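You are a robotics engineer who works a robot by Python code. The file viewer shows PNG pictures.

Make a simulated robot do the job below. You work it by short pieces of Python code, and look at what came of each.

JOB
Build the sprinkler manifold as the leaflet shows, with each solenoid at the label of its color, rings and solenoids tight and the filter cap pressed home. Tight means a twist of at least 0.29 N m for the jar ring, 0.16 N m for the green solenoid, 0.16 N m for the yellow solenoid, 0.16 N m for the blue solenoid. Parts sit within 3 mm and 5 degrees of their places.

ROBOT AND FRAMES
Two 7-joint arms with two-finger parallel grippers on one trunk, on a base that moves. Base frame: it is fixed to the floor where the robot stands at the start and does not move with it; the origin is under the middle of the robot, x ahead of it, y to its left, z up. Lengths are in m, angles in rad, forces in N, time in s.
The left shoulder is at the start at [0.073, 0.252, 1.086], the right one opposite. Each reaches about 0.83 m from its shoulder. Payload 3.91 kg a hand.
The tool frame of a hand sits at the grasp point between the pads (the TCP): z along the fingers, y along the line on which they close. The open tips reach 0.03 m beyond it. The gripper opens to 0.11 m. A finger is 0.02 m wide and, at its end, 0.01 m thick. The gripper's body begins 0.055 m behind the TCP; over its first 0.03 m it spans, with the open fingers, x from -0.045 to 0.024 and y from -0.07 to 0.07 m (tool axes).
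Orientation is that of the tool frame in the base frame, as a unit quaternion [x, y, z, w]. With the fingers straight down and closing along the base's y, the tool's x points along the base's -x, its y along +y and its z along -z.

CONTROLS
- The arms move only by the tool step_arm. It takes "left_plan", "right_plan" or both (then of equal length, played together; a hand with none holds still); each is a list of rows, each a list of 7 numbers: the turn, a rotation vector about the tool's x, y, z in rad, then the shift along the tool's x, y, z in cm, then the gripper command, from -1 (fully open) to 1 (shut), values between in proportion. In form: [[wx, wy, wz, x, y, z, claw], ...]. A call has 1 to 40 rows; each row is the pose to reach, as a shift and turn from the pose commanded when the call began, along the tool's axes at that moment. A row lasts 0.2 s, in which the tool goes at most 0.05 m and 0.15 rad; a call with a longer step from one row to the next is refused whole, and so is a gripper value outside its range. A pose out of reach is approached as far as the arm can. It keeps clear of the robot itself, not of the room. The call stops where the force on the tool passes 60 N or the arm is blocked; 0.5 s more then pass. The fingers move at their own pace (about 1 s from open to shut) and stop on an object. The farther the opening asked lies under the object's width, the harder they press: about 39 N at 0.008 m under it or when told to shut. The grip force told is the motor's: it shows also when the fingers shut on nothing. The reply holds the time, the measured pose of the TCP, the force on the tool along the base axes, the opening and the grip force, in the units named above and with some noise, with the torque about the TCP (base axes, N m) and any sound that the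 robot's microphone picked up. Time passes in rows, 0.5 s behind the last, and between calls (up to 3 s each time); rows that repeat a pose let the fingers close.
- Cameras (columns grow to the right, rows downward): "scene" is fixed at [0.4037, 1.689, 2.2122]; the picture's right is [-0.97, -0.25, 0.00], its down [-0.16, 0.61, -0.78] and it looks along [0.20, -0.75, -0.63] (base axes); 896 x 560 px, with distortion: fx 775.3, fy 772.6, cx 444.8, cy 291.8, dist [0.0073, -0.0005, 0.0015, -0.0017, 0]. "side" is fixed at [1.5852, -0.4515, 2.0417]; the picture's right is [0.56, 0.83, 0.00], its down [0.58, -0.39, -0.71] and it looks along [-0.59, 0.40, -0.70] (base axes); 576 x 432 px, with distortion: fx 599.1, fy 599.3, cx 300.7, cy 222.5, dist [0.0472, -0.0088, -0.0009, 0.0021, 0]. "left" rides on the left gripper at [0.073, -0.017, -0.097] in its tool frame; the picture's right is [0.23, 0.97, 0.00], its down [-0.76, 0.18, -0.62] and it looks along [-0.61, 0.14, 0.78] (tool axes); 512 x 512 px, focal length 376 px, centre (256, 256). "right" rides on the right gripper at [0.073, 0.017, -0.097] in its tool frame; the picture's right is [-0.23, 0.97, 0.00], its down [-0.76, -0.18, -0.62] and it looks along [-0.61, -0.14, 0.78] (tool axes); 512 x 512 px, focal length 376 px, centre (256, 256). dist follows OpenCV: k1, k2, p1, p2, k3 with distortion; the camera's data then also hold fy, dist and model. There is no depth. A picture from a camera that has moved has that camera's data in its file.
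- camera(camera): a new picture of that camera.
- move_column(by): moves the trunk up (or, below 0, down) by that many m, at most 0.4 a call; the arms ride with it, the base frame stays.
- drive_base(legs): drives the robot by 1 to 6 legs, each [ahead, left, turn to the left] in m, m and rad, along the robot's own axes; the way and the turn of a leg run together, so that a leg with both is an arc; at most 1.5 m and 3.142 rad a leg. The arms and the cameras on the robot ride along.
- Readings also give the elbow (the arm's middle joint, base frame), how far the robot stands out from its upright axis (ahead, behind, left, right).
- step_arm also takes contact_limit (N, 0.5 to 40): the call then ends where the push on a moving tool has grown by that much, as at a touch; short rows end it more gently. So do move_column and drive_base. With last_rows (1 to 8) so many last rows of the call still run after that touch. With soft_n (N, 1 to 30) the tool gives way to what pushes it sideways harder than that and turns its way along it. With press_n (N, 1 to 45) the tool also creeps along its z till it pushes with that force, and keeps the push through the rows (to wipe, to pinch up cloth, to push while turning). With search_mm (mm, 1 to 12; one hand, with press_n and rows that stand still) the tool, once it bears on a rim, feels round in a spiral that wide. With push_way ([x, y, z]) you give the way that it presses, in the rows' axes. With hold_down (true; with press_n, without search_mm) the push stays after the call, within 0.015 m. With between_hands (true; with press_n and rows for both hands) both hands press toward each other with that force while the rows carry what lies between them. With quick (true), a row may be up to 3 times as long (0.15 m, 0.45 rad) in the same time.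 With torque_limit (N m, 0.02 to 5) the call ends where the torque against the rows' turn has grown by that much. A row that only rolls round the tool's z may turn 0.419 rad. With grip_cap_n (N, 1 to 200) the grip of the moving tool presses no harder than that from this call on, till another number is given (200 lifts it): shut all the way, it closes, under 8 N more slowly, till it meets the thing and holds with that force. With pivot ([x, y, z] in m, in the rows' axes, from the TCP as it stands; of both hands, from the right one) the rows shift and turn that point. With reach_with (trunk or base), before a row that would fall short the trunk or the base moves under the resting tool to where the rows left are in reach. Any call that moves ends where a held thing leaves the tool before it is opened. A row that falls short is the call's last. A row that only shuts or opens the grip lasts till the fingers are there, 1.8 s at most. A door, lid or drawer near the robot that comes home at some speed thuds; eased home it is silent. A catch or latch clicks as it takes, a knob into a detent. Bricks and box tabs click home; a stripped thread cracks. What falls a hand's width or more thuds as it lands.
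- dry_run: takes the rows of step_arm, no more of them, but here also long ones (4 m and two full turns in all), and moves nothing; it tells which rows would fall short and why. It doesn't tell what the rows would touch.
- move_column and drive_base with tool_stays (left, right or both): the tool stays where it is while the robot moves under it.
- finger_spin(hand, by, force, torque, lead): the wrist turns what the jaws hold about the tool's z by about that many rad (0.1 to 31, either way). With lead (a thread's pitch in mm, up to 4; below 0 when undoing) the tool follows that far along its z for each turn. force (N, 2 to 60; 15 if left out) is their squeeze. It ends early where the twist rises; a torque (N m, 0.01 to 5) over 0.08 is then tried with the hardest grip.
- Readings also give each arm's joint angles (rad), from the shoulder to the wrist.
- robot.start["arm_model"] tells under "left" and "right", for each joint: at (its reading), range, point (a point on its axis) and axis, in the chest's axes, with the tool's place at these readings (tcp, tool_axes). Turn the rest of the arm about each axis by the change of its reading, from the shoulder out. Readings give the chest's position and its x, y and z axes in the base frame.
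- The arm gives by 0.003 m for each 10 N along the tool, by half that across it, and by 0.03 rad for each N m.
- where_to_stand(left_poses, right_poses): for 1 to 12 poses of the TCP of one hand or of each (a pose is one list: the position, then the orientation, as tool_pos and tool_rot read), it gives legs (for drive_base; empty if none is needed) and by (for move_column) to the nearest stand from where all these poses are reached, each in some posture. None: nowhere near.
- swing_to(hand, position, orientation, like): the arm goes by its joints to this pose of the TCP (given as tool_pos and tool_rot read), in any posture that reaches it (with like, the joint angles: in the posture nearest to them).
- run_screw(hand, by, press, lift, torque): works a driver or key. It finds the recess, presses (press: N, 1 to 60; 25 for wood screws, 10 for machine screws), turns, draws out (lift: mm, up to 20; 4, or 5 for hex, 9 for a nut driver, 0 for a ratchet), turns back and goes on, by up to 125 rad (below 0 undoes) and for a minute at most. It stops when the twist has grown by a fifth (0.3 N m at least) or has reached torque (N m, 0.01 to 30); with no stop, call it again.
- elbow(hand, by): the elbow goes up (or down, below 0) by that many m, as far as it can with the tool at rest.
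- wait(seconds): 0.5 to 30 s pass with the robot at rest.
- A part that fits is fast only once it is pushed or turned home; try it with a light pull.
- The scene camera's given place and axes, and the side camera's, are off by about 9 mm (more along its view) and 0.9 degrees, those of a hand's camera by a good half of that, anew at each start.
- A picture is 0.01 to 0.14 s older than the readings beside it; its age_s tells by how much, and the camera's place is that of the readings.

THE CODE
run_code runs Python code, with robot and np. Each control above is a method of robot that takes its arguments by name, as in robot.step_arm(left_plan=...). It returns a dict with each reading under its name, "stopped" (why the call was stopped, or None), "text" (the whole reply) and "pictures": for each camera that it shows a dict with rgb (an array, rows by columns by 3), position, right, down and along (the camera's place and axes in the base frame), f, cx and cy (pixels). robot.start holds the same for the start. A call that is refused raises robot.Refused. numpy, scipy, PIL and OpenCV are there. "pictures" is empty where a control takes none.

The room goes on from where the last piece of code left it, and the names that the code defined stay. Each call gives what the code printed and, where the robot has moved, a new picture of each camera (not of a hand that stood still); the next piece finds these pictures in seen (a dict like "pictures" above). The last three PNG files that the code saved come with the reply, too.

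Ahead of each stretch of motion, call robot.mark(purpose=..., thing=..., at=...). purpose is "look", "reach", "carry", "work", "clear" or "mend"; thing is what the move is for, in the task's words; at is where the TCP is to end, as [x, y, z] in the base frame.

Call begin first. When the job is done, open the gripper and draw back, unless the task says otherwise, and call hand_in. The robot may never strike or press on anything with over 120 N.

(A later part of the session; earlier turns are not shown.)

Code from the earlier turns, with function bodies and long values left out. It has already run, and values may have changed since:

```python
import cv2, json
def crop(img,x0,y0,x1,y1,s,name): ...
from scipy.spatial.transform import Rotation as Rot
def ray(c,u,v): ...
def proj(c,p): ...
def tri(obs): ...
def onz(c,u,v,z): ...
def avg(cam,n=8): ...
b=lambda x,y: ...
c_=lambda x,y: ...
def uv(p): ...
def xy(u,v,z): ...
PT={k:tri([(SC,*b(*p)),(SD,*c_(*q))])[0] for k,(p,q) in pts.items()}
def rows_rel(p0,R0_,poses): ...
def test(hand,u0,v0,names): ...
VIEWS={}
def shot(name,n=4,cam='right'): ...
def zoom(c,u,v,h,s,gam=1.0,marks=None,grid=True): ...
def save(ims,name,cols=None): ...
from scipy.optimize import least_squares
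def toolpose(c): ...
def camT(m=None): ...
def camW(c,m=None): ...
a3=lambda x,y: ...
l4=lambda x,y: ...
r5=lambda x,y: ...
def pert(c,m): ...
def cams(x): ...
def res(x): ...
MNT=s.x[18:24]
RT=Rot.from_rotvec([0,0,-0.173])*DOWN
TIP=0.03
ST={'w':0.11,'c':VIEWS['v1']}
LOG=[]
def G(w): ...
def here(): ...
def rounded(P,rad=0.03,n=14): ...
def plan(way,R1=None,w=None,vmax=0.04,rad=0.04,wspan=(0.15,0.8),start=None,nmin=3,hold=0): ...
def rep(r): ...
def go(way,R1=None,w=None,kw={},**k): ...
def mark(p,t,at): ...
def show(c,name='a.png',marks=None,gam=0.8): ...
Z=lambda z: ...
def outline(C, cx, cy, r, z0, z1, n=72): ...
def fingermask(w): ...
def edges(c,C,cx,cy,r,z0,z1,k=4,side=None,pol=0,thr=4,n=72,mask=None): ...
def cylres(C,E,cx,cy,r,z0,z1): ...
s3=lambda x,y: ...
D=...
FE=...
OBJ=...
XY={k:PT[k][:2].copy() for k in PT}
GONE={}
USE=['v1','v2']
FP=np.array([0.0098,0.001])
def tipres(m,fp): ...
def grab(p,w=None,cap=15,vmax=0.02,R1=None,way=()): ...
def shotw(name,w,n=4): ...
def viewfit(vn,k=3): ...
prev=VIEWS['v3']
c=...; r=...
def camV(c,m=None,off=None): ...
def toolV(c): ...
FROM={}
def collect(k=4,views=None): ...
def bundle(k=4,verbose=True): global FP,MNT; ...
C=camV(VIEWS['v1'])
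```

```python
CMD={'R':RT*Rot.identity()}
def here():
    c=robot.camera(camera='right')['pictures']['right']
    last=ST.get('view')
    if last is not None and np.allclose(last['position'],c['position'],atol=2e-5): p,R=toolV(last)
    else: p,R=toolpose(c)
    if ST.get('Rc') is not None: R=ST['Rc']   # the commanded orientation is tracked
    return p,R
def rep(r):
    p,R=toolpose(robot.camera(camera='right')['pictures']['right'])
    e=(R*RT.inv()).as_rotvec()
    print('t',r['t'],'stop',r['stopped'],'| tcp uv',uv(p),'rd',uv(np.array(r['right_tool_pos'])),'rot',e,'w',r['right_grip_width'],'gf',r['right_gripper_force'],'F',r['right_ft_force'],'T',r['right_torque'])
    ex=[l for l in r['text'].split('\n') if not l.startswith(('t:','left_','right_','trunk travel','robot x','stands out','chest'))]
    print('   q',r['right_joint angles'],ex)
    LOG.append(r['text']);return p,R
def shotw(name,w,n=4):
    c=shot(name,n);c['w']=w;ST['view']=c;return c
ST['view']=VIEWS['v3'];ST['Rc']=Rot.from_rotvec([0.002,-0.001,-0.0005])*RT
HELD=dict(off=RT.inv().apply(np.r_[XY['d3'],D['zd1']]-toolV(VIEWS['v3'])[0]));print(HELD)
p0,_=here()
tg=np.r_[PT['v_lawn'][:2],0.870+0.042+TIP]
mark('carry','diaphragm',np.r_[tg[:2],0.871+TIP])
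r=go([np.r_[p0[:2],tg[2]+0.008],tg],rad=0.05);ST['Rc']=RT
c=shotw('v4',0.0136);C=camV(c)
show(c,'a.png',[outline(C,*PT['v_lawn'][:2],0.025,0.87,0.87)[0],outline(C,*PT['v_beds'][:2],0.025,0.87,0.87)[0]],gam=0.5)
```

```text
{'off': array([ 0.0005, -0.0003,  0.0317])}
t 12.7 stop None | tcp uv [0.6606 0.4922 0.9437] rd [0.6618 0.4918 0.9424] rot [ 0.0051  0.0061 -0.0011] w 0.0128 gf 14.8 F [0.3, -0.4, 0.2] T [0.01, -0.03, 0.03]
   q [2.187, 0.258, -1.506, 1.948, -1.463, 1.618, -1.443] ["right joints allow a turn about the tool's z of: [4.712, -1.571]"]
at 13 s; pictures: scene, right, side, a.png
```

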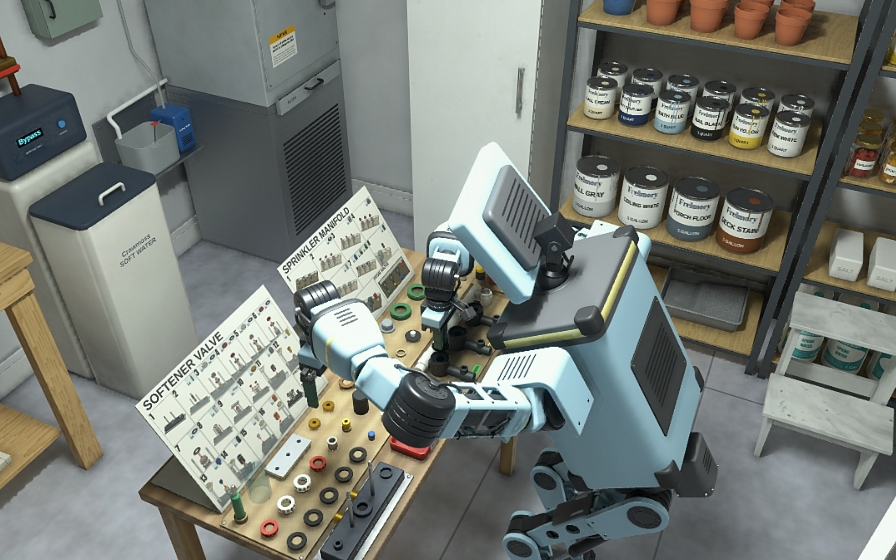

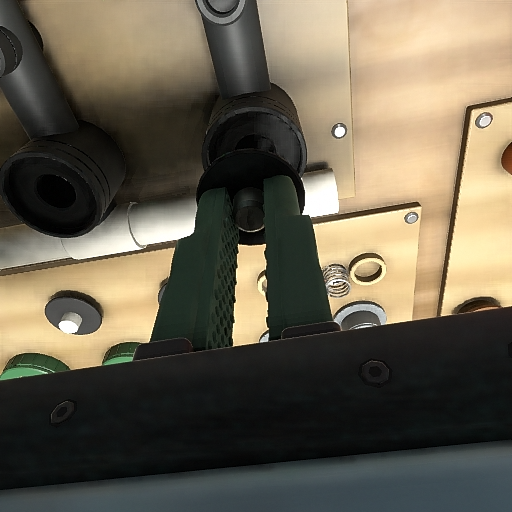

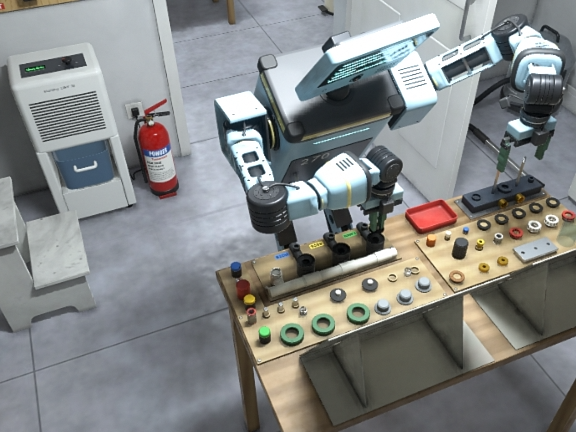

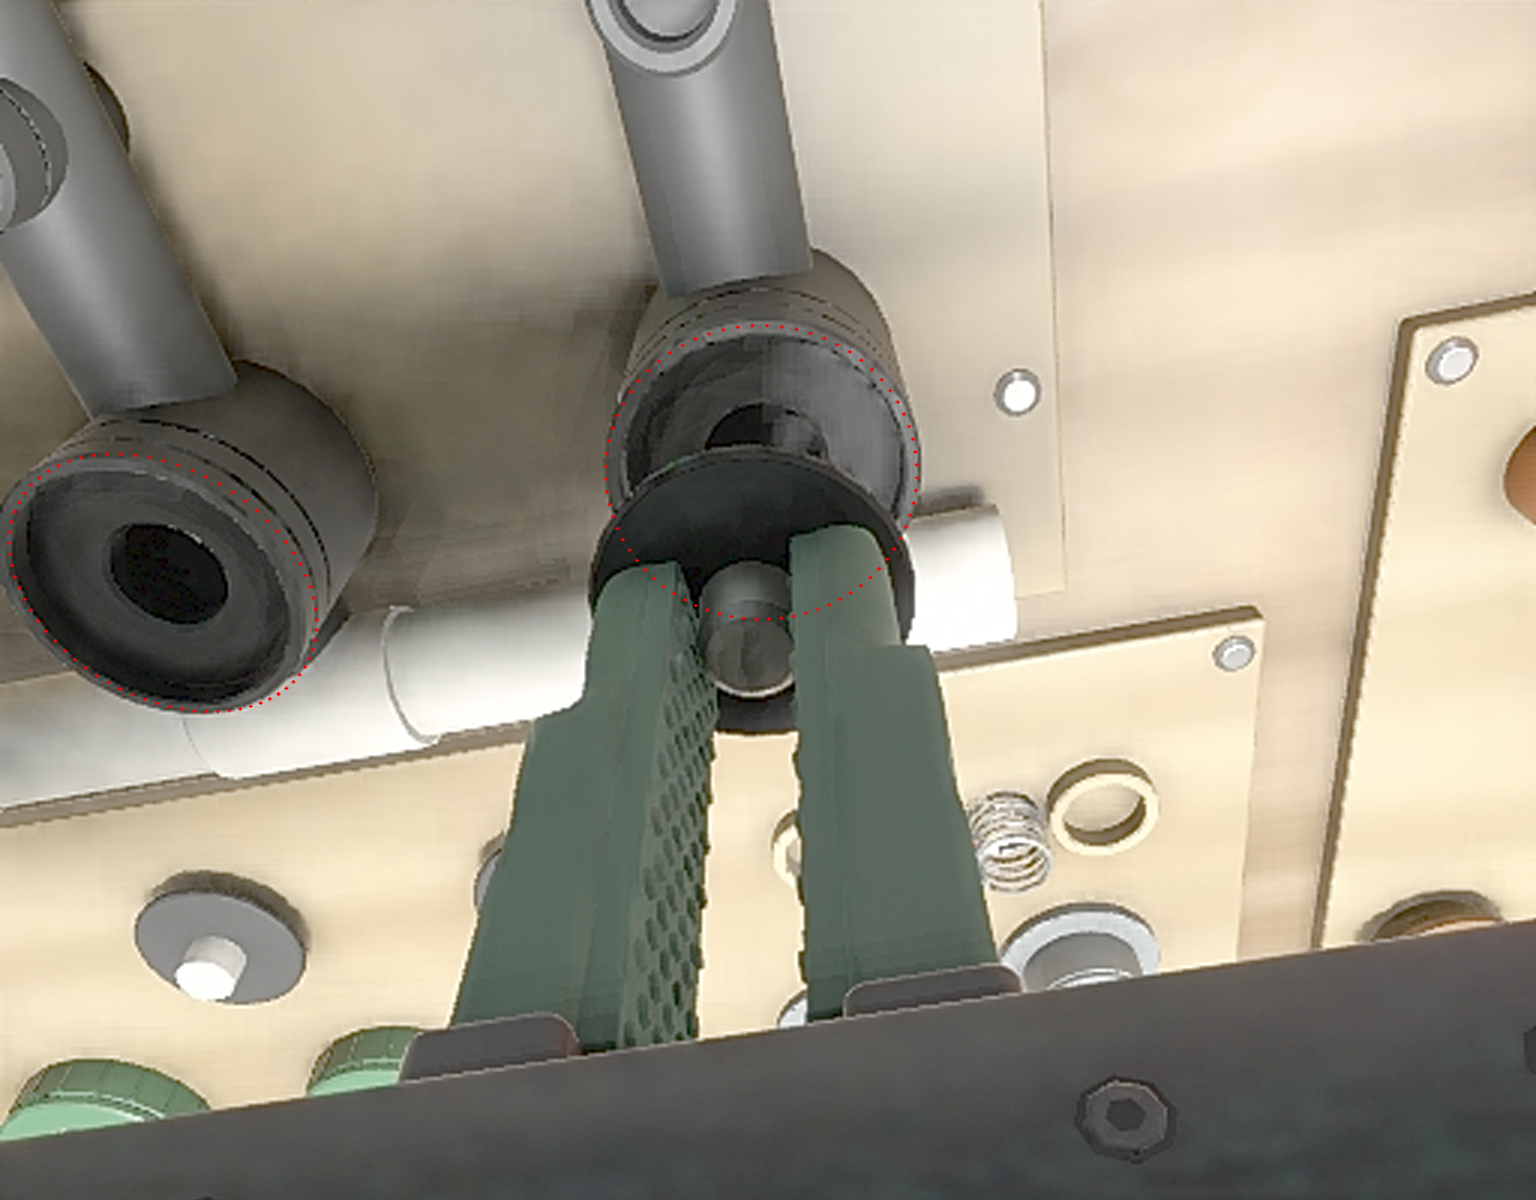

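```python
def heldmask(c,cyls,x=0,y=0):
    m=fingermask(c['w']).astype(np.uint8);T=camT();a=np.linspace(0,6.283,40)
    for r_,za,zb in cyls:
        q=np.array([[x+r_*np.cos(t),y+r_*np.sin(t),z] for t in a for z in(za,zb)])
        cv2.fillConvexPoly(m,cv2.convexHull(proj(T,q).astype(np.int32)),1)
    c['mask']=m>0
heldmask(VIEWS['v4'],[(0.0225,0.031,0.035)]);heldmask(VIEWS['v3'],[(0.0225,0.031,0.035)])
D.update(rv=0.025,zv=0.870,rvi=0.0225,rh=0.0106,zh=0.866,zM=0.826,rv2=0.025,zsM=0.826)
FE['valve']=[('rv','zv','zv','far',1),('rvi','zv','zv',None,1),('rh','zh','zh',None,1)]
FE['screwM']=[('rsc','zM','zsM',None,1)]
for k in('v_lawn','v_beds','v_pots'): OBJ[k]='valve'
XY['v_lawn']=xy(0.6615,0.4928,0)[:2];XY['v_beds']=xy(0.6600,0.3880,0)[:2];XY['v_pots']=xy(0.6583,0.283,0)[:2]
USE.append('v4')
XY['screw6']=onz(camV(VIEWS['v4']),339,130.5,0.826)[:2];OBJ['screw6']='screwM'
bundle(3,False);bundle(2.5,False);ob=bundle(2)
def zv(vn,p,h,s,gam=0.5,ob=None):
    c=VIEWS[vn];q=proj(camV(c),p);return zoom(c,q[0],q[1],h,s,gam,[o[3] for o in ob if o[0]==vn] if ob else None)
save([zv('v4',np.r_[XY['v_lawn'],0.87],64,6,ob=ob),zv('v4',np.r_[XY['v_beds'],0.87],64,6,ob=ob),zv('v1',np.r_[XY['v_beds'],0.87],48,8,ob=ob),zv('v1',np.r_[XY['v_lawn'],0.87],48,8,ob=ob)],'a.png',2)
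```

```text
mount [ 0.001   0.0022  0.0002 -0.0029  0.0024 -0.0053] FP [0.0098 0.0011] med 0.18293425445938713 tips [ 0.1  0.  -0.2  0.  -0.2 -0.6 -0.1  0.5  0.1  0.5  0.2  0.5  0.   0.
  0.1 -1. ]
{'zB': 0.83, 'rd': 0.0212, 'zd0': 0.8368, 'zd1': 0.8389, 'rs': 0.0068, 'zs': 0.8493, 'rf': 0.0216, 'zf': 0.8301, 'rb': 0.0156, 'zb': 0.8496, 'rr': 0.0289, 'zr': 0.8455, 'ri': 0.0164, 'rn': 0.013, 'zn': 0.8357, 'rsc': 0.0044, 'zsc': 0.829, 'rni': 0.0097, 'rv': 0.0251, 'zv': 0.8726, 'rvi': 0.0226, 'rh': 0.0106, 'zh': 0.8675, 'zM': 0.8303, 'rv2': 0.025, 'zsM': 0.8303}
{'b1': [0.8546, 0.4102], 'b2': [0.8499, 0.478], 'b3': [0.8335, 0.5437], 'brass': [0.7777, 0.5516], 'd1': [0.7734, 0.3233], 'd2': [0.7756, 0.4157], 'd3': [0.7766, 0.4837], 'ring1': [0.8395, 0.1656], 'ring2': [0.8439, 0.248], 'ring3': [0.8492, 0.3424], 'screw3': [0.7413, 0.5822], 'screw4': [0.8791, 0.5799], 'screw6': [0.6726, 0.5399], 'v_beds': [0.659, 0.3885], 'v_lawn': [0.6609, 0.4934], 'v_pots': [0.6574, 0.2839]}
v1 [-0.0002  0.0001  0.0005 -0.0001 -0.0003 -0.0001]
v2 [-0.0002 -0.0001  0.0001 -0.0005  0.0005 -0.0001]
v3 [-0.0001  0.0005  0.0003  0.0013  0.0004  0.0001]
v4 [ 0.0007 -0.0005 -0.0007 -0.0005 -0.0013 -0.0001]
at 13 s; pictures: a.png
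```

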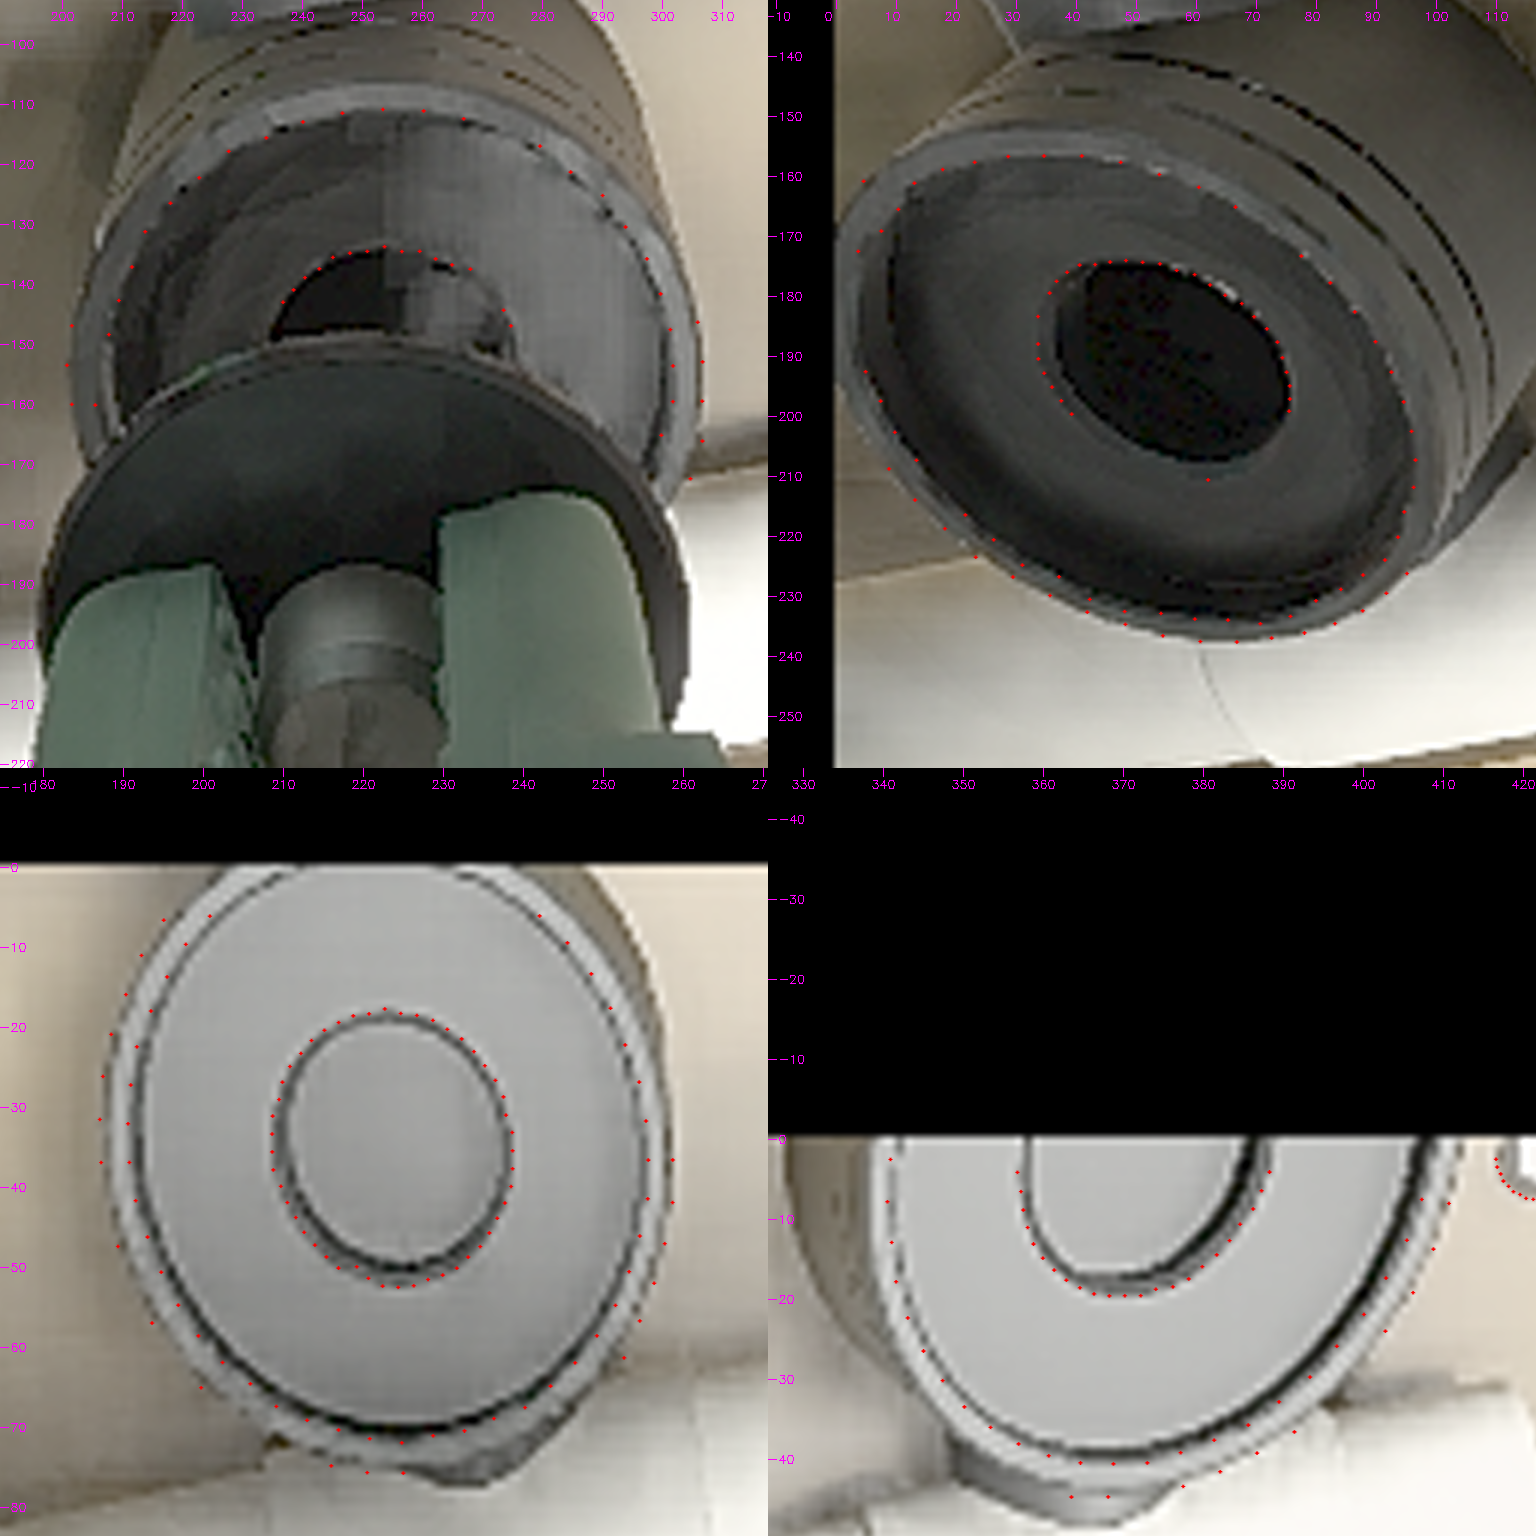

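```python
def camH():
    t=camT();return dict(position=RT.apply(t['position']),right=RT.apply(t['right']),down=RT.apply(t['down']),along=RT.apply(t['along']),f=375.9,cx=255.5,cy=255.5)
def inhand(c,feats,z,xy0=(0,0),freez=False,ks=(5,3,2),pic=None):
    # feats: (r, z0, z1, side, pol) with heights from the part's reference; z: reference height above the TCP
    C=camH();x=np.r_[xy0,z];mask=fingermask(c['w'])
    for k in ks:
        ob=[(f,edges(c,C,x[0],x[1],f[0],x[2]+f[1],x[2]+f[2],k=k,side=f[3],pol=f[4],mask=mask,n=90,thr=3)) for f in feats]
        s=least_squares(lambda x:np.concatenate([cylres(C,E,x[0],x[1],f[0],x[2]+f[1],x[2]+f[2]) for f,E in ob if len(E)]+[[(x[2]-z)/(0.01 if freez else 0.0002)]*(1 if freez else 20)]),x,loss='cauchy',f_scale=0.5,x_scale=0.001);x=s.x
    print('in hand uvz',uv(x),'n',[len(E) for f,E in ob],'med',np.median(np.abs(s.fun)).round(2))
    if pic:
        q=proj(C,x);save([zoom(c,q[0],q[1],90,6,0.55,[E for f,E in ob if len(E)])],pic)
    return x
def lower(p,w=None,limit=4,slow=0.008,kw={},run=True):
    # aim sideways first, then come down straight, slowly at the end
    p0,R0_=here();H=p0[2]-p[2];zs=[];z=0;st=0.002
    while z<H-1e-6:
        left=H-z;st=min(st+0.002,0.005,max(0.001,left*0.25 if left<2*slow else 0.005));z=min(H,z+st);zs.append(z)
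    rv=(R0_.inv()*RT).as_rotvec();rows=[]
    for z in zs:
        f=np.clip(z/max(H-0.016,H*0.4),0,1);f=f*f*(3-2*f)
        q=np.r_[(p-p0)[:2]*f,-z];rows.append([float(x) for x in np.r_[rv*f,R0_.inv().apply(q)*100,G(ST['w'])]])
    rows+=[rows[-1]]*2
    r=robot.step_arm(right_plan=rows,contact_limit=limit,**kw);ST['Rc']=RT;rep(r);return r
DF=lambda:[(D['rd'],D['zd0']-D['zd1'],0,None,0),(D['rs'],0,D['zs']-D['zd1'],None,-1)]
zref=D['zd1']-toolV(VIEWS['v3'])[0][2]
h3=inhand(VIEWS['v3'],DF(),zref);inhand(VIEWS['v3'],DF(),zref,freez=True)
h=inhand(VIEWS['v4'],DF(),zref);inhand(VIEWS['v4'],DF(),zref,freez=True)
print(uv(np.r_[XY['d3'],D['zd1']]-toolV(VIEWS['v3'])[0]))
```

```text
in hand uvz [-0.0004  0.0002 -0.0315] n [36, 33] med 0.15
in hand uvz [-0.      0.0002 -0.0321] n [38, 33] med 0.31
in hand uvz [-0.0004  0.0001 -0.0315] n [43, 33] med 0.15
in hand uvz [-0.0004  0.0001 -0.0315] n [42, 33] med 0.19
[-0.0006 -0.0003 -0.0315]
at 13 s; pictures: none, as the robot has not moved
```

```python
seat=D['zh']+(D['zd1']-D['zd0'])
p=np.r_[XY['v_lawn'],seat]-h
print(uv(p))
mark('carry','diaphragm',p)
r=lower(p-Z(0.001))
c=shotw('v5',0.0136);show(c,'a.png',[outline(camV(c),*XY['v_lawn'],D['rvi'],D['zv'],D['zv'])[0]],gam=0.5)
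inhand(c,DF(),h[2],freez=True)
```

```text
[0.6613 0.4933 0.9011]
t 16.2 stop stopped in row 15 (right hand): the force on the tool changed by as much as was asked; the commanded pose now lies on the row's line, as far along as the tool got | tcp uv [0.6615 0.4939 0.9   ] rd [0.6607 0.4943 0.9003] rot [ 0.004   0.0053 -0.0014] w 0.0128 gf 15.3 F [0.8, -0.5, -1.7] T [-0.02, 0.03, -0.01]
   q [2.122, 0.255, -1.581, 1.957, -1.553, 1.555, -1.438] ["right joints allow a turn about the tool's z of: [4.363, -1.571]", "stopped in row 15 (right hand): the force on the tool changed by as much as was asked; the commanded pose now lies on the row's line, as far along as the tool got"]
in hand uvz [-0.0006  0.0002 -0.0311] n [32, 33] med 0.25
at 16 s; pictures: scene, right, side, a.png
```

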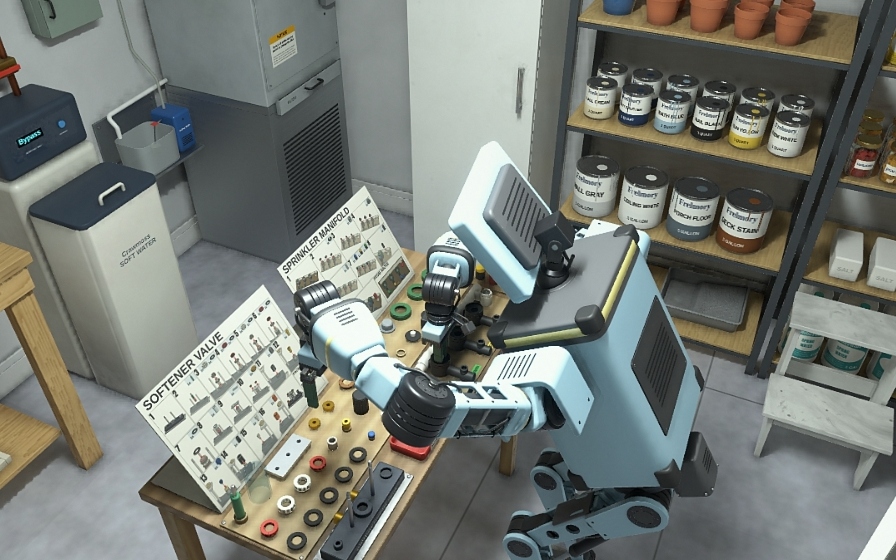

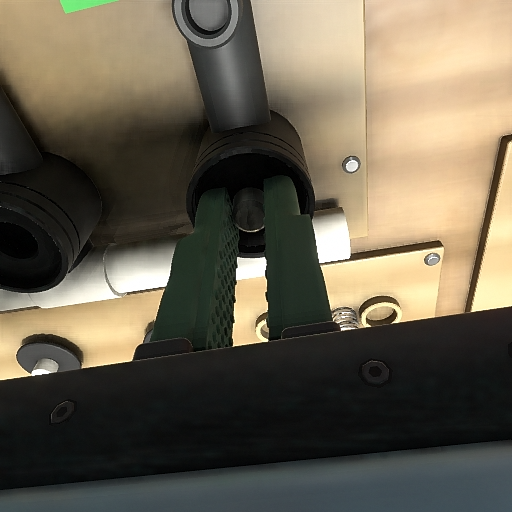

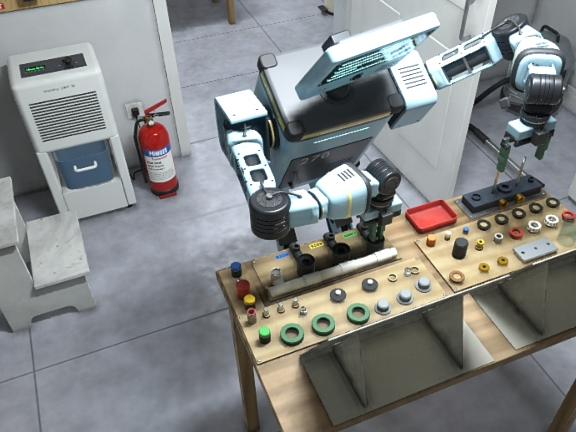

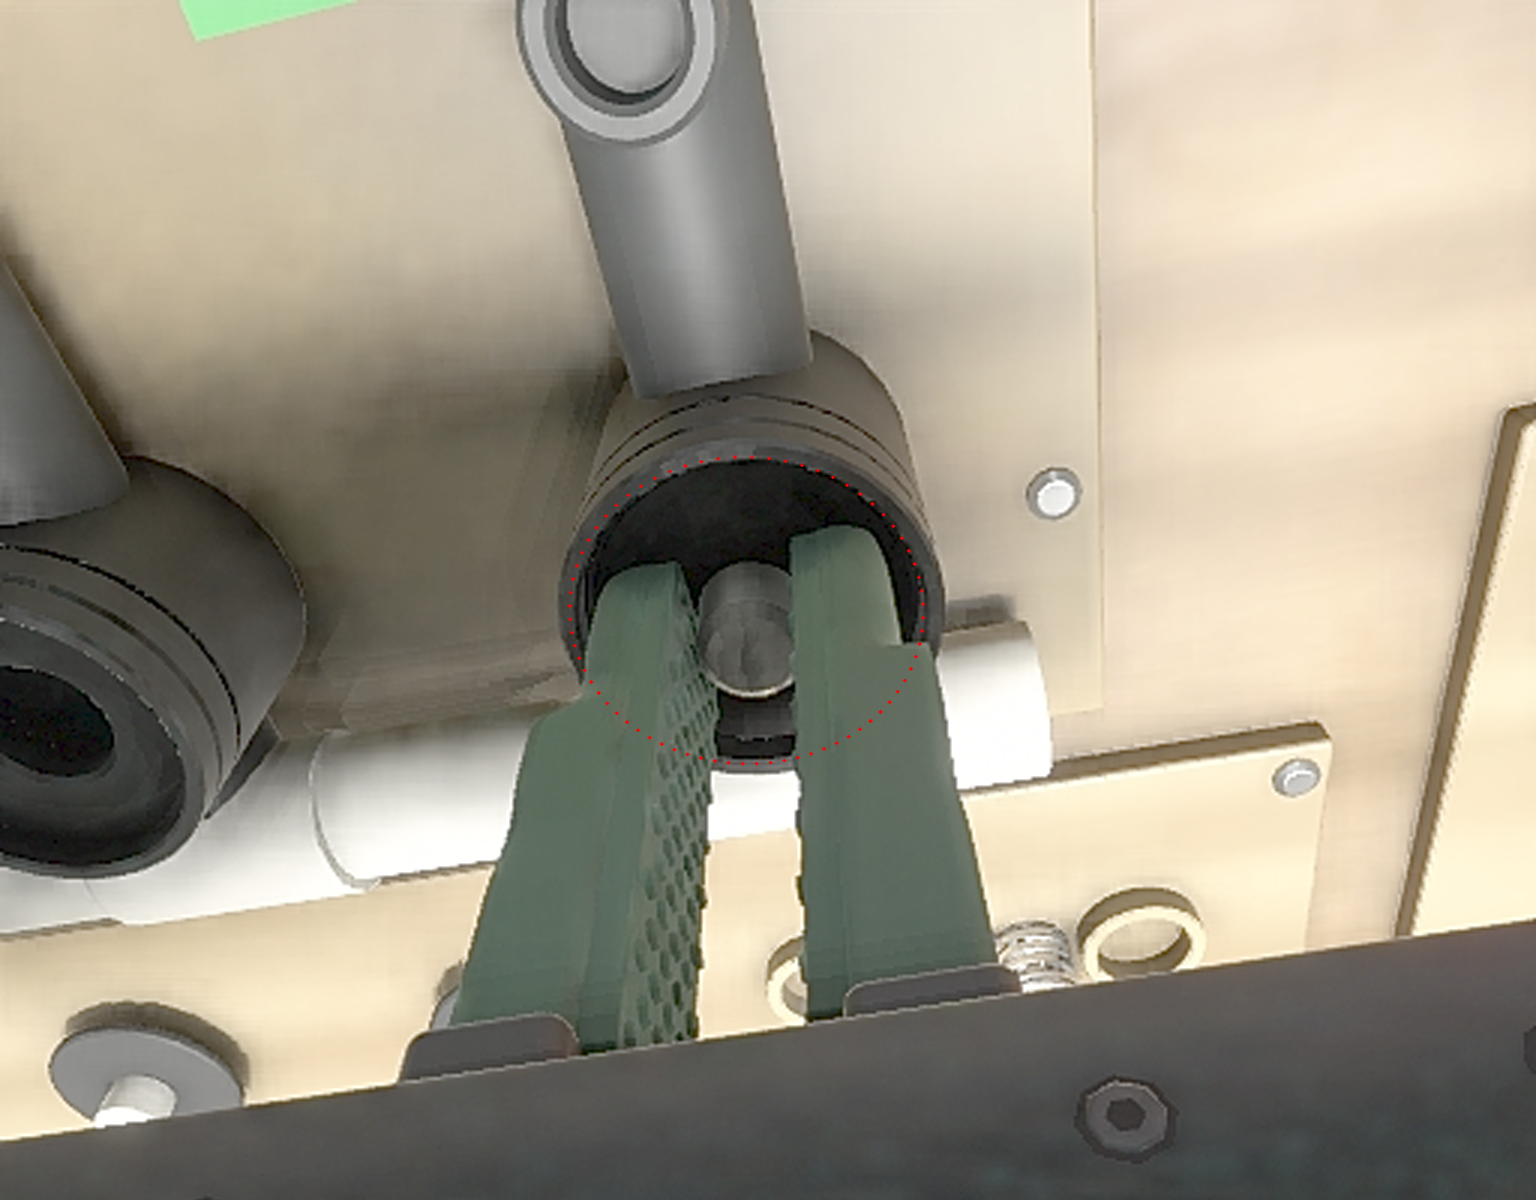

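```python
def locate(c,vn,ks=(4,2.5,2),quiet=False):
    if vn not in USE: USE.append(vn)
    sg=np.array([0.0006]*3+[0.002]*3)
    for k in ks:
        ob=collect(k,[vn])
        if not ob: print('no landmarks');return ob
        def res(x):
            C=camV(c,off=x);e=np.concatenate([cylres(C,E,*XY[o],D[f[0]],D[f[1]],D[f[2]]) for _,o,f,E in ob])
            return np.r_[np.sign(e)*0.5*np.sqrt(np.log1p((e/0.5)**2)),x/sg]
        s=least_squares(res,c.get('off',np.zeros(6)),x_scale=0.001);c['off']=s.x
    p,R=toolV(c);e=(R*RT.inv()).as_rotvec()
    if not quiet: print(vn,'off',s.x,'med',np.median(np.abs(s.fun)).round(2),sorted({o[1] for o in ob}),'tcp',uv(p),'rot',e)
    return ob
def trim(c,f=0.6):
    e=(toolV(c)[1]*RT.inv()).as_rotvec();ST['Rc']=Rot.from_rotvec(e*f)*RT
def letgo(w,thing):
    p,_=here();mark('clear',thing,p)
    r=robot.step_arm(right_plan=[[0,0,0,0,0,0,G(w)]]);ST['w']=w;rep(r);return r
def reach_grab(p,top,w,cap=15,rad=0.04,wspan=(0.15,0.6),R1=None,shut=True):
    p0,_=here()
    way=[np.r_[p0[:2],top],np.r_[p[:2],top],p]
    rows,w=plan(way,R1,w,rad=rad,wspan=wspan,vmax=0.04)
    rows+=[rows[-1]]
    if shut: rows+=[rows[-1][:6]+[1.0]]*2
    d=robot.dry_run(right_plan=rows)
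    if 'every row' not in d['text']: raise RuntimeError(d['text'])
    r=robot.step_arm(right_plan=rows,grip_cap_n=cap);ST['w']=0.0 if shut else w;ST['Rc']=RT if R1 is None else R1;rep(r);return r
# solenoid bosses as landmarks
C=camV(VIEWS['v5']);q=np.array([onz(C,*s3(*p),0.866) for p in [(519,30),(718,30),(632,141),(560,110),(690,105)]])
s=least_squares(lambda x:np.linalg.norm(q[:,:2]-x[:2],axis=1)-x[2],np.r_[q[:,:2].mean(0),0.01]);print(uv(np.r_[s.x[:2],0]),s.x[2])
heldmask(VIEWS['v5'],[(0.0215,0.031,0.035)])
FE['valve2']=FE['valve'][:2];
locate(VIEWS['v5'],'v5');trim(VIEWS['v5'])
print('stem top would be at',toolV(VIEWS['v5'])[0][2]+h[2]+D['zs']-D['zd1'])
letgo(0.019,'diaphragm');OBJ['v_lawn']='valve2'
p=np.r_[XY['d2'],D['zd1']+0.0018+TIP]
mark('reach','diaphragm',p)
r=reach_grab(p,0.925,0.028)
GONE['d2']=len(USE)
c=shotw('v6',0.0136);heldmask(c,[(0.0225,0.031,0.035)]);locate(c,'v6')
zref=D['zd1']-toolV(c)[0][2];h=inhand(c,DF(),zref,pic='a.png')
```

```text
[0.5961 0.4953 0.    ] 0.00969741715091937
v5 off [-0.0005 -0.0001  0.0009 -0.0003  0.0004  0.    ] med 0.27 ['brass', 'd1', 'screw3', 'screw6', 'v_beds', 'v_lawn'] tcp [0.661  0.4936 0.9009] rot [ 0.0037  0.0056 -0.0014]
stem top would be at 0.8798383152036906
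t 16.8 stop None | tcp uv [0.6615 0.4939 0.8999] rd [0.6606 0.4942 0.9003] rot [ 0.004   0.0054 -0.0014] w 0.0188 gf 0.1 F [0.3, 0.0, 0.1] T [0.0, 0.04, 0.05]
   q [2.122, 0.255, -1.581, 1.957, -1.553, 1.555, -1.438] ["right joints allow a turn about the tool's z of: [4.363, -1.571]"]
t 20.6 stop None | tcp uv [0.7756 0.4157 0.871 ] rd [0.7766 0.4158 0.8721] rot [-0.0046  0.0024  0.0006] w 0.0133 gf 12.5 F [1.2, 0.6, 0.2] T [0.02, -0.01, 0.02]
   q [2.059, 0.426, -1.59, 1.7, -1.616, 1.543, -1.866] ["right joints allow a turn about the tool's z of: [4.887, -1.047]"]
v6 off [ 0.0001 -0.0006  0.0015 -0.0003 -0.0006  0.0004] med 0.28 ['b2', 'd1', 'ring2', 'ring3'] tcp [0.7759 0.4152 0.8725] rot [-0.0049  0.0018  0.0009]
in hand uvz [-0.0003  0.0002 -0.0337] n [38, 34] med 0.14
at 21 s; pictures: scene, right, side, a.png
```

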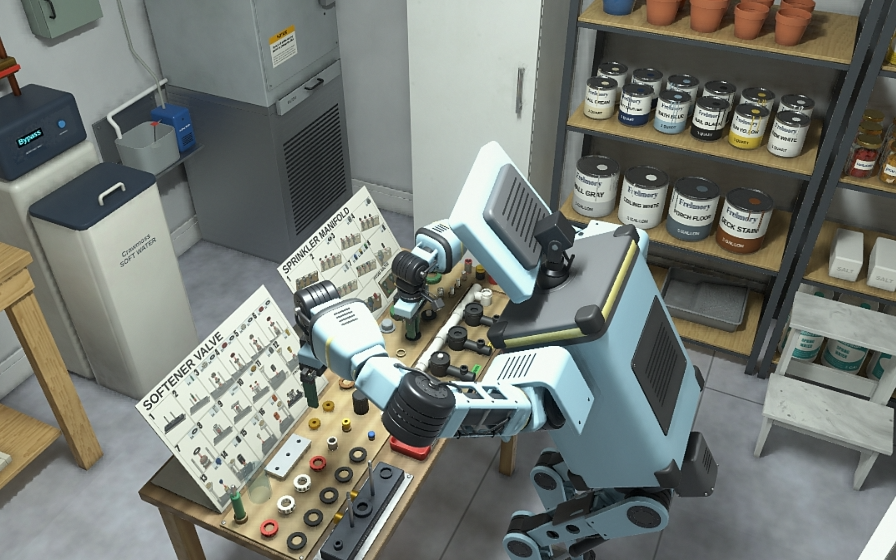

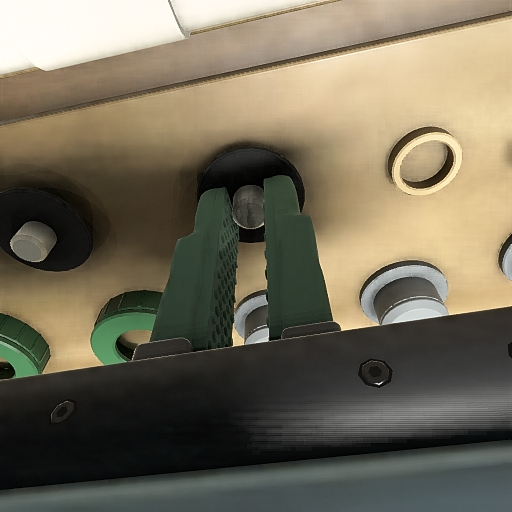

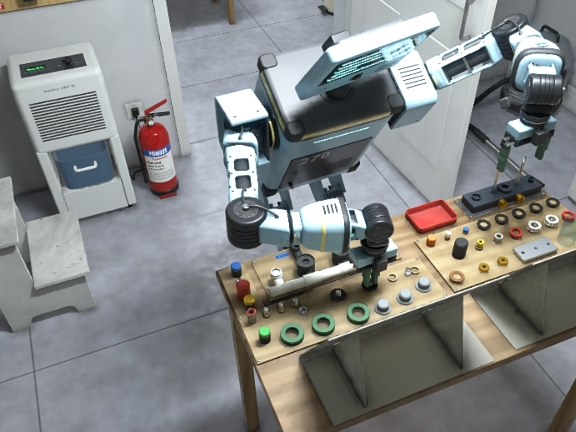

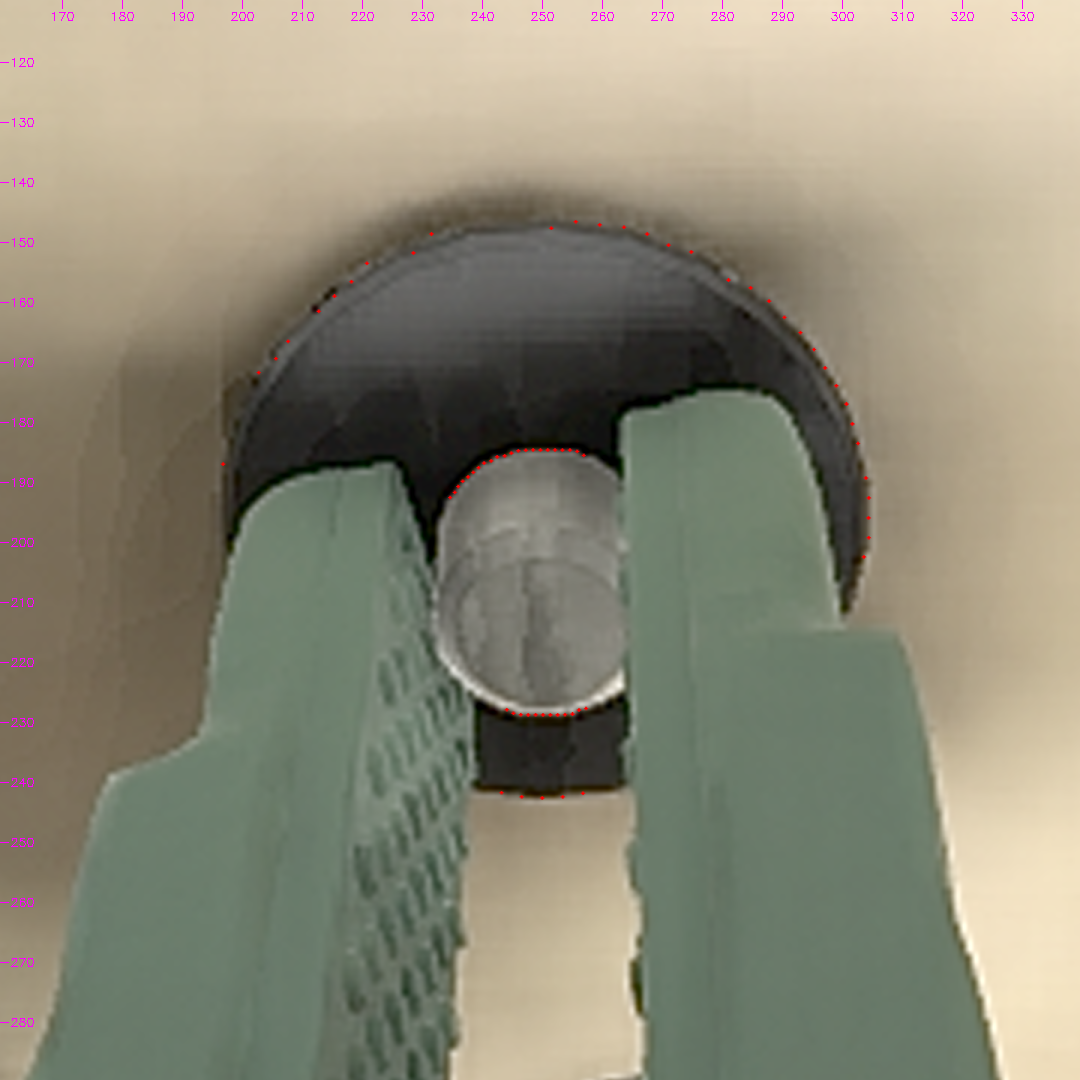

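```python
def carry(pxy,zh,top,thing,final,rad=0.04):
    p0,_=here();mark('carry',thing,final)
    way=[np.r_[p0[:2],top],np.r_[pxy,top],np.r_[pxy,zh]] if top>zh+0.004 else [np.r_[p0[:2],top],np.r_[pxy,zh]]
    r=go(way,rad=rad);ST['Rc']=RT;return r
def nv(): return 'v%d'%(len(VIEWS)+1)
def look(w,held=None,**k):
    vn=nv();c=shotw(vn,w)
    if held: heldmask(c,held)
    c['ob']=locate(c,vn,**k);c['name']=vn;return c
def dplace(valve,h):
    p=np.r_[XY[valve],seat]-h
    carry(p[:2],p[2]+0.028,p[2]+0.036,'diaphragm',p)
    c=look(0.0136,[(0.0225,0.031,0.037)]);h2=inhand(c,DF(),h[2],xy0=h[:2])
    assert np.linalg.norm(h2-h)<0.001
    p=np.r_[XY[valve],seat]-h2
    print('correction',uv(p-toolV(c)[0]))
    r=lower(p-Z(0.001))
    c2=look(0.0136,[(0.0215,0.031,0.035)]);print('disc top',toolV(c2)[0][2]+h2[2],'aim',seat,'xy err',uv(toolV(c2)[0]-p))
    return c,c2
c,c2=dplace('v_beds',h)
show(c2,'a.png',[o[3] for o in c2['ob']],gam=0.5)
```

```text
t 22.4 stop None | tcp uv [0.6606 0.3878 0.9297] rd [0.6591 0.3884 0.9289] rot [-0.0038  0.0035 -0.0006] w 0.0132 gf 15.6 F [0.2, 0.2, -0.1] T [-0.03, -0.03, -0.03]
   q [2.164, 0.581, -1.531, 2.175, -1.485, 1.607, -1.546] ["right joints allow a turn about the tool's z of: [4.538, -1.396]"]
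v9 off [-0.0003  0.0005  0.0004 -0.0007 -0.0006  0.0009] med 0.33 ['ring1', 'v_beds', 'v_lawn', 'v_pots'] tcp [0.6603 0.3882 0.9301] rot [-0.0044  0.0029  0.0003]
in hand uvz [-0.0003  0.0001 -0.0337] n [46, 35] med 0.13
correction [-0.001   0.0001 -0.0269]
t 24.6 stop stopped in row 9 (right hand): the force on the tool changed by as much as was asked; the commanded pose now lies on the row's line, as far along as the tool got | tcp uv [0.6599 0.3895 0.9081] rd [0.6593 0.3883 0.9074] rot [-0.0034  0.0041  0.0035] w 0.0132 gf 15.2 F [-0.5, 0.5, 1.0] T [0.03, 0.0, 0.01]
   q [2.122, 0.581, -1.559, 2.182, -1.543, 1.585, -1.541] ["right joints allow a turn about the tool's z of: [4.538, -1.396]", "stopped in row 9 (right hand): the force on the tool changed by as much as was asked; the commanded pose now lies on the row's line, as far along as the tool got"]
v10 off [-0.0009 -0.0005 -0.0001 -0.0009  0.0013 -0.0011] med 0.31 ['v_beds', 'v_lawn', 'v_pots'] tcp [0.6589 0.3887 0.908 ] rot [-0.0043  0.0054  0.0024]
disc top 0.8743108223196604 aim 0.8695506366100616 xy err [-0.0003  0.0003  0.0048]
at 25 s; pictures: scene, right, side, a.png
```

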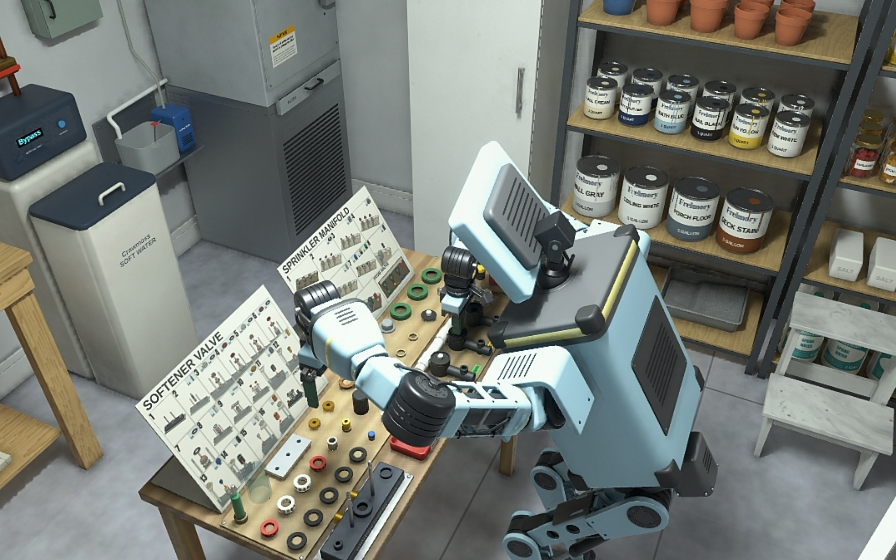

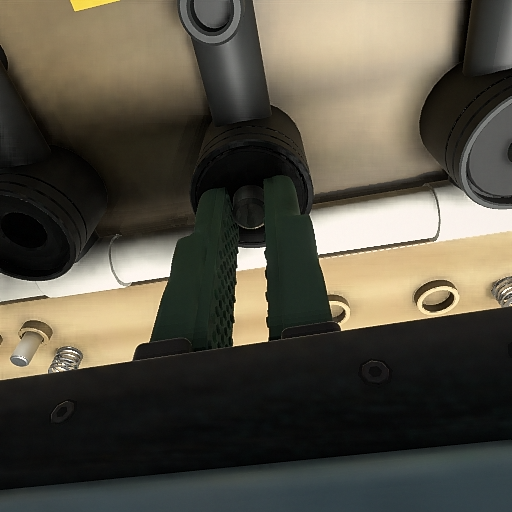

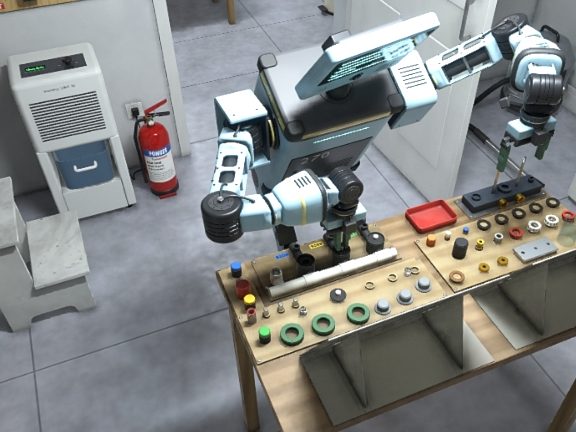

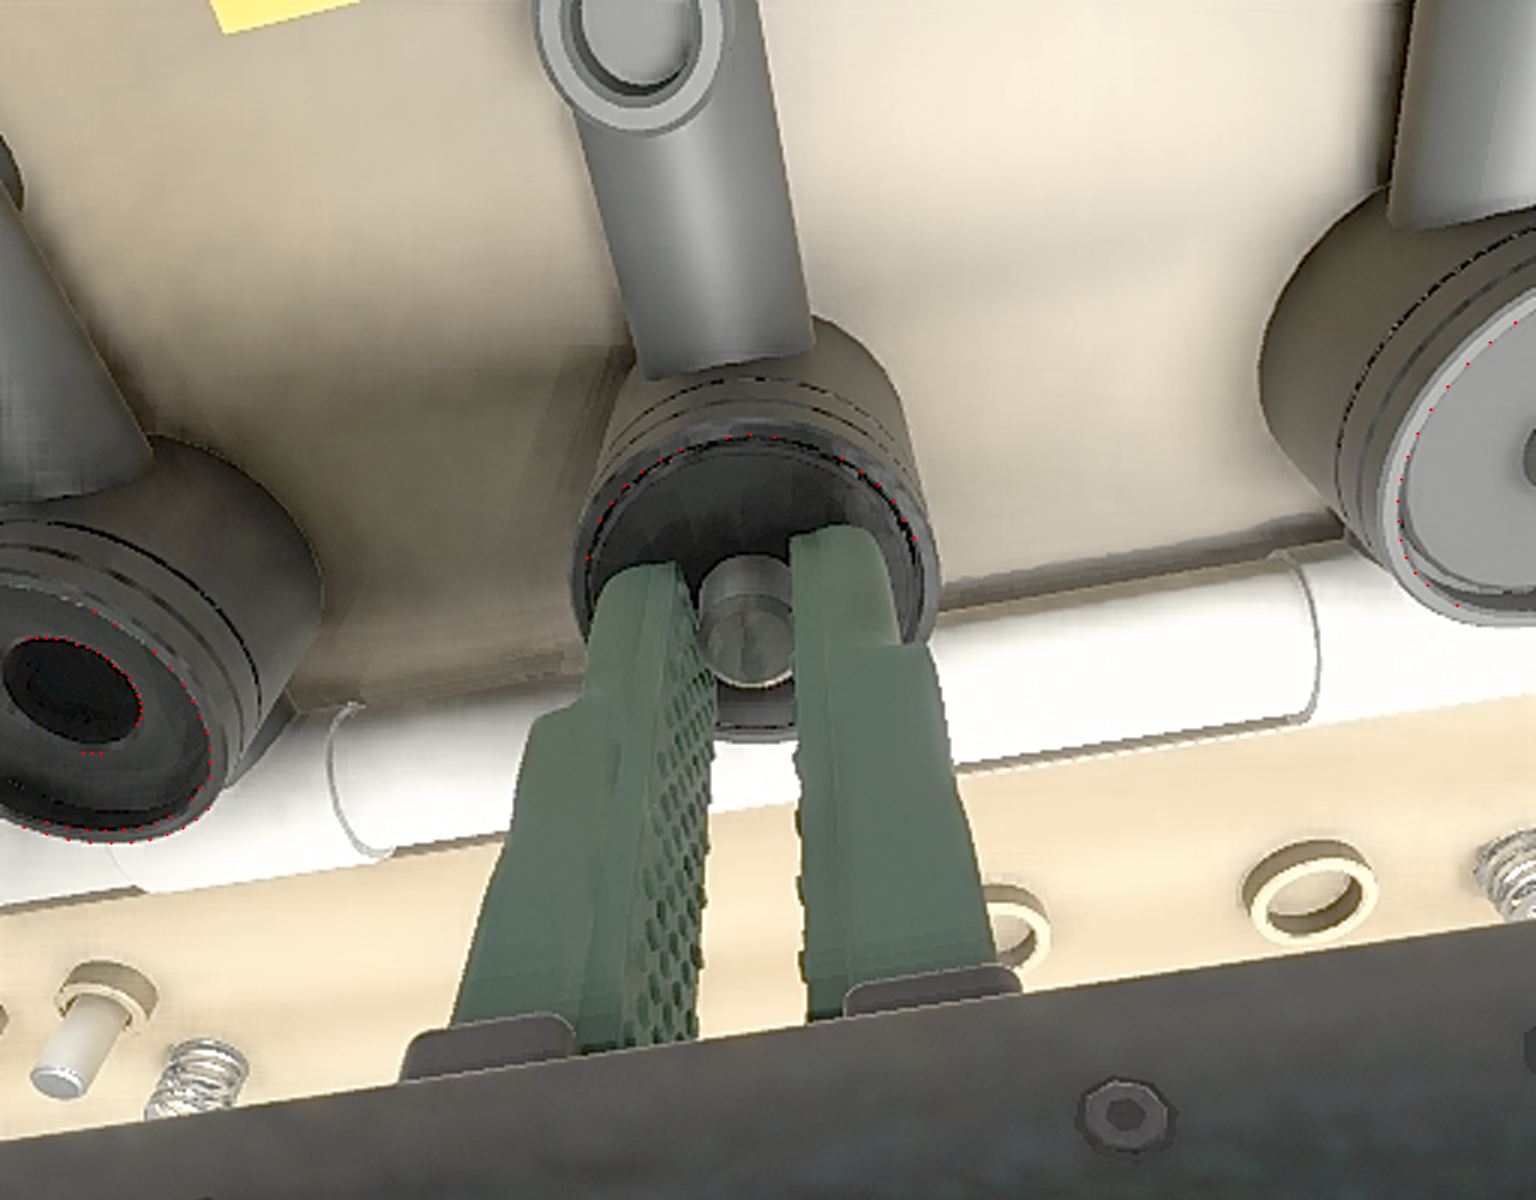

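```python
hh=inhand(c2,DF(),h[2],xy0=h[:2]);inhand(c2,DF(),h[2],xy0=h[:2],freez=True)
C=camV(c2);pp=toolV(c2)[0]+hh
print(uv(pp),uv(np.r_[XY['v_beds'],0]))
save([zoom(c2,251,195,70,10,0.45)],'a.png')
save([zoom(c2,251,195,70,10,0.45,[outline(C,*XY['v_beds'],D['rvi'],D['zv'],D['zv'])[0],outline(C,*XY['v_beds'],D['rv'],D['zv'],D['zv'])[0]])],'b.png')
print(LOG[-1])
```

```text
in hand uvz [-0.0003  0.0001 -0.0337] n [33, 35] med 0.21
in hand uvz [-0.0016  0.0009 -0.0313] n [41, 34] med 0.39
[0.6587 0.3888 0.8743] [0.659  0.3885 0.    ]
t: 24.6
left_tool_pos: [0.8878, 0.698, 1.1028]
left_tool_rot: [0.087, 0.996, 0.0, 0.0]
left_ft_force: [-0.6, 0.5, 0.1]
left_torque: [-0.01, 0.02, 0.0]
left_grip_width: 0.1097
left_gripper_force: 0.1
left_joint angles: [-0.014, 2.243, 0.777, 1.702, 2.142, -1.597, 0.565]
left_elbow: [0.6455, 0.889, 1.2669]
right_tool_pos: [0.7195, 0.2604, 0.9074]
right_tool_rot: [0.087, 0.996, -0.002, -0.002]
right_ft_force: [-0.5, 0.5, 1.0]
right_torque: [0.03, 0.0, 0.01]
right_grip_width: 0.0132
right_gripper_force: 15.2
right_joint angles: [2.122, 0.581, -1.559, 2.182, -1.543, 1.585, -1.541]
right_elbow: [0.6473, -0.0413, 1.0946]
right joints allow a turn about the tool's z of: [4.538, -1.396]
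trunk travel left (down, up): [-0.353, 0.162]
robot x, y, heading: [0.3546, 0.4287, -0.173]
stands out: [0.531, 0.306, 0.58, 0.47]
chest position: [0.4084, 0.4196, 1.0977]
chest axes: [[0.8483, -0.1474, -0.5086], [0.1712, 0.9852, 0.0], [0.5011, -0.0871, 0.861]]
stopped in row 9 (right hand): the force on the tool changed by as much as was asked; the commanded pose now lies on the row's line, as far along as the tool got
at 25 s; pictures: a.png, b.png
```

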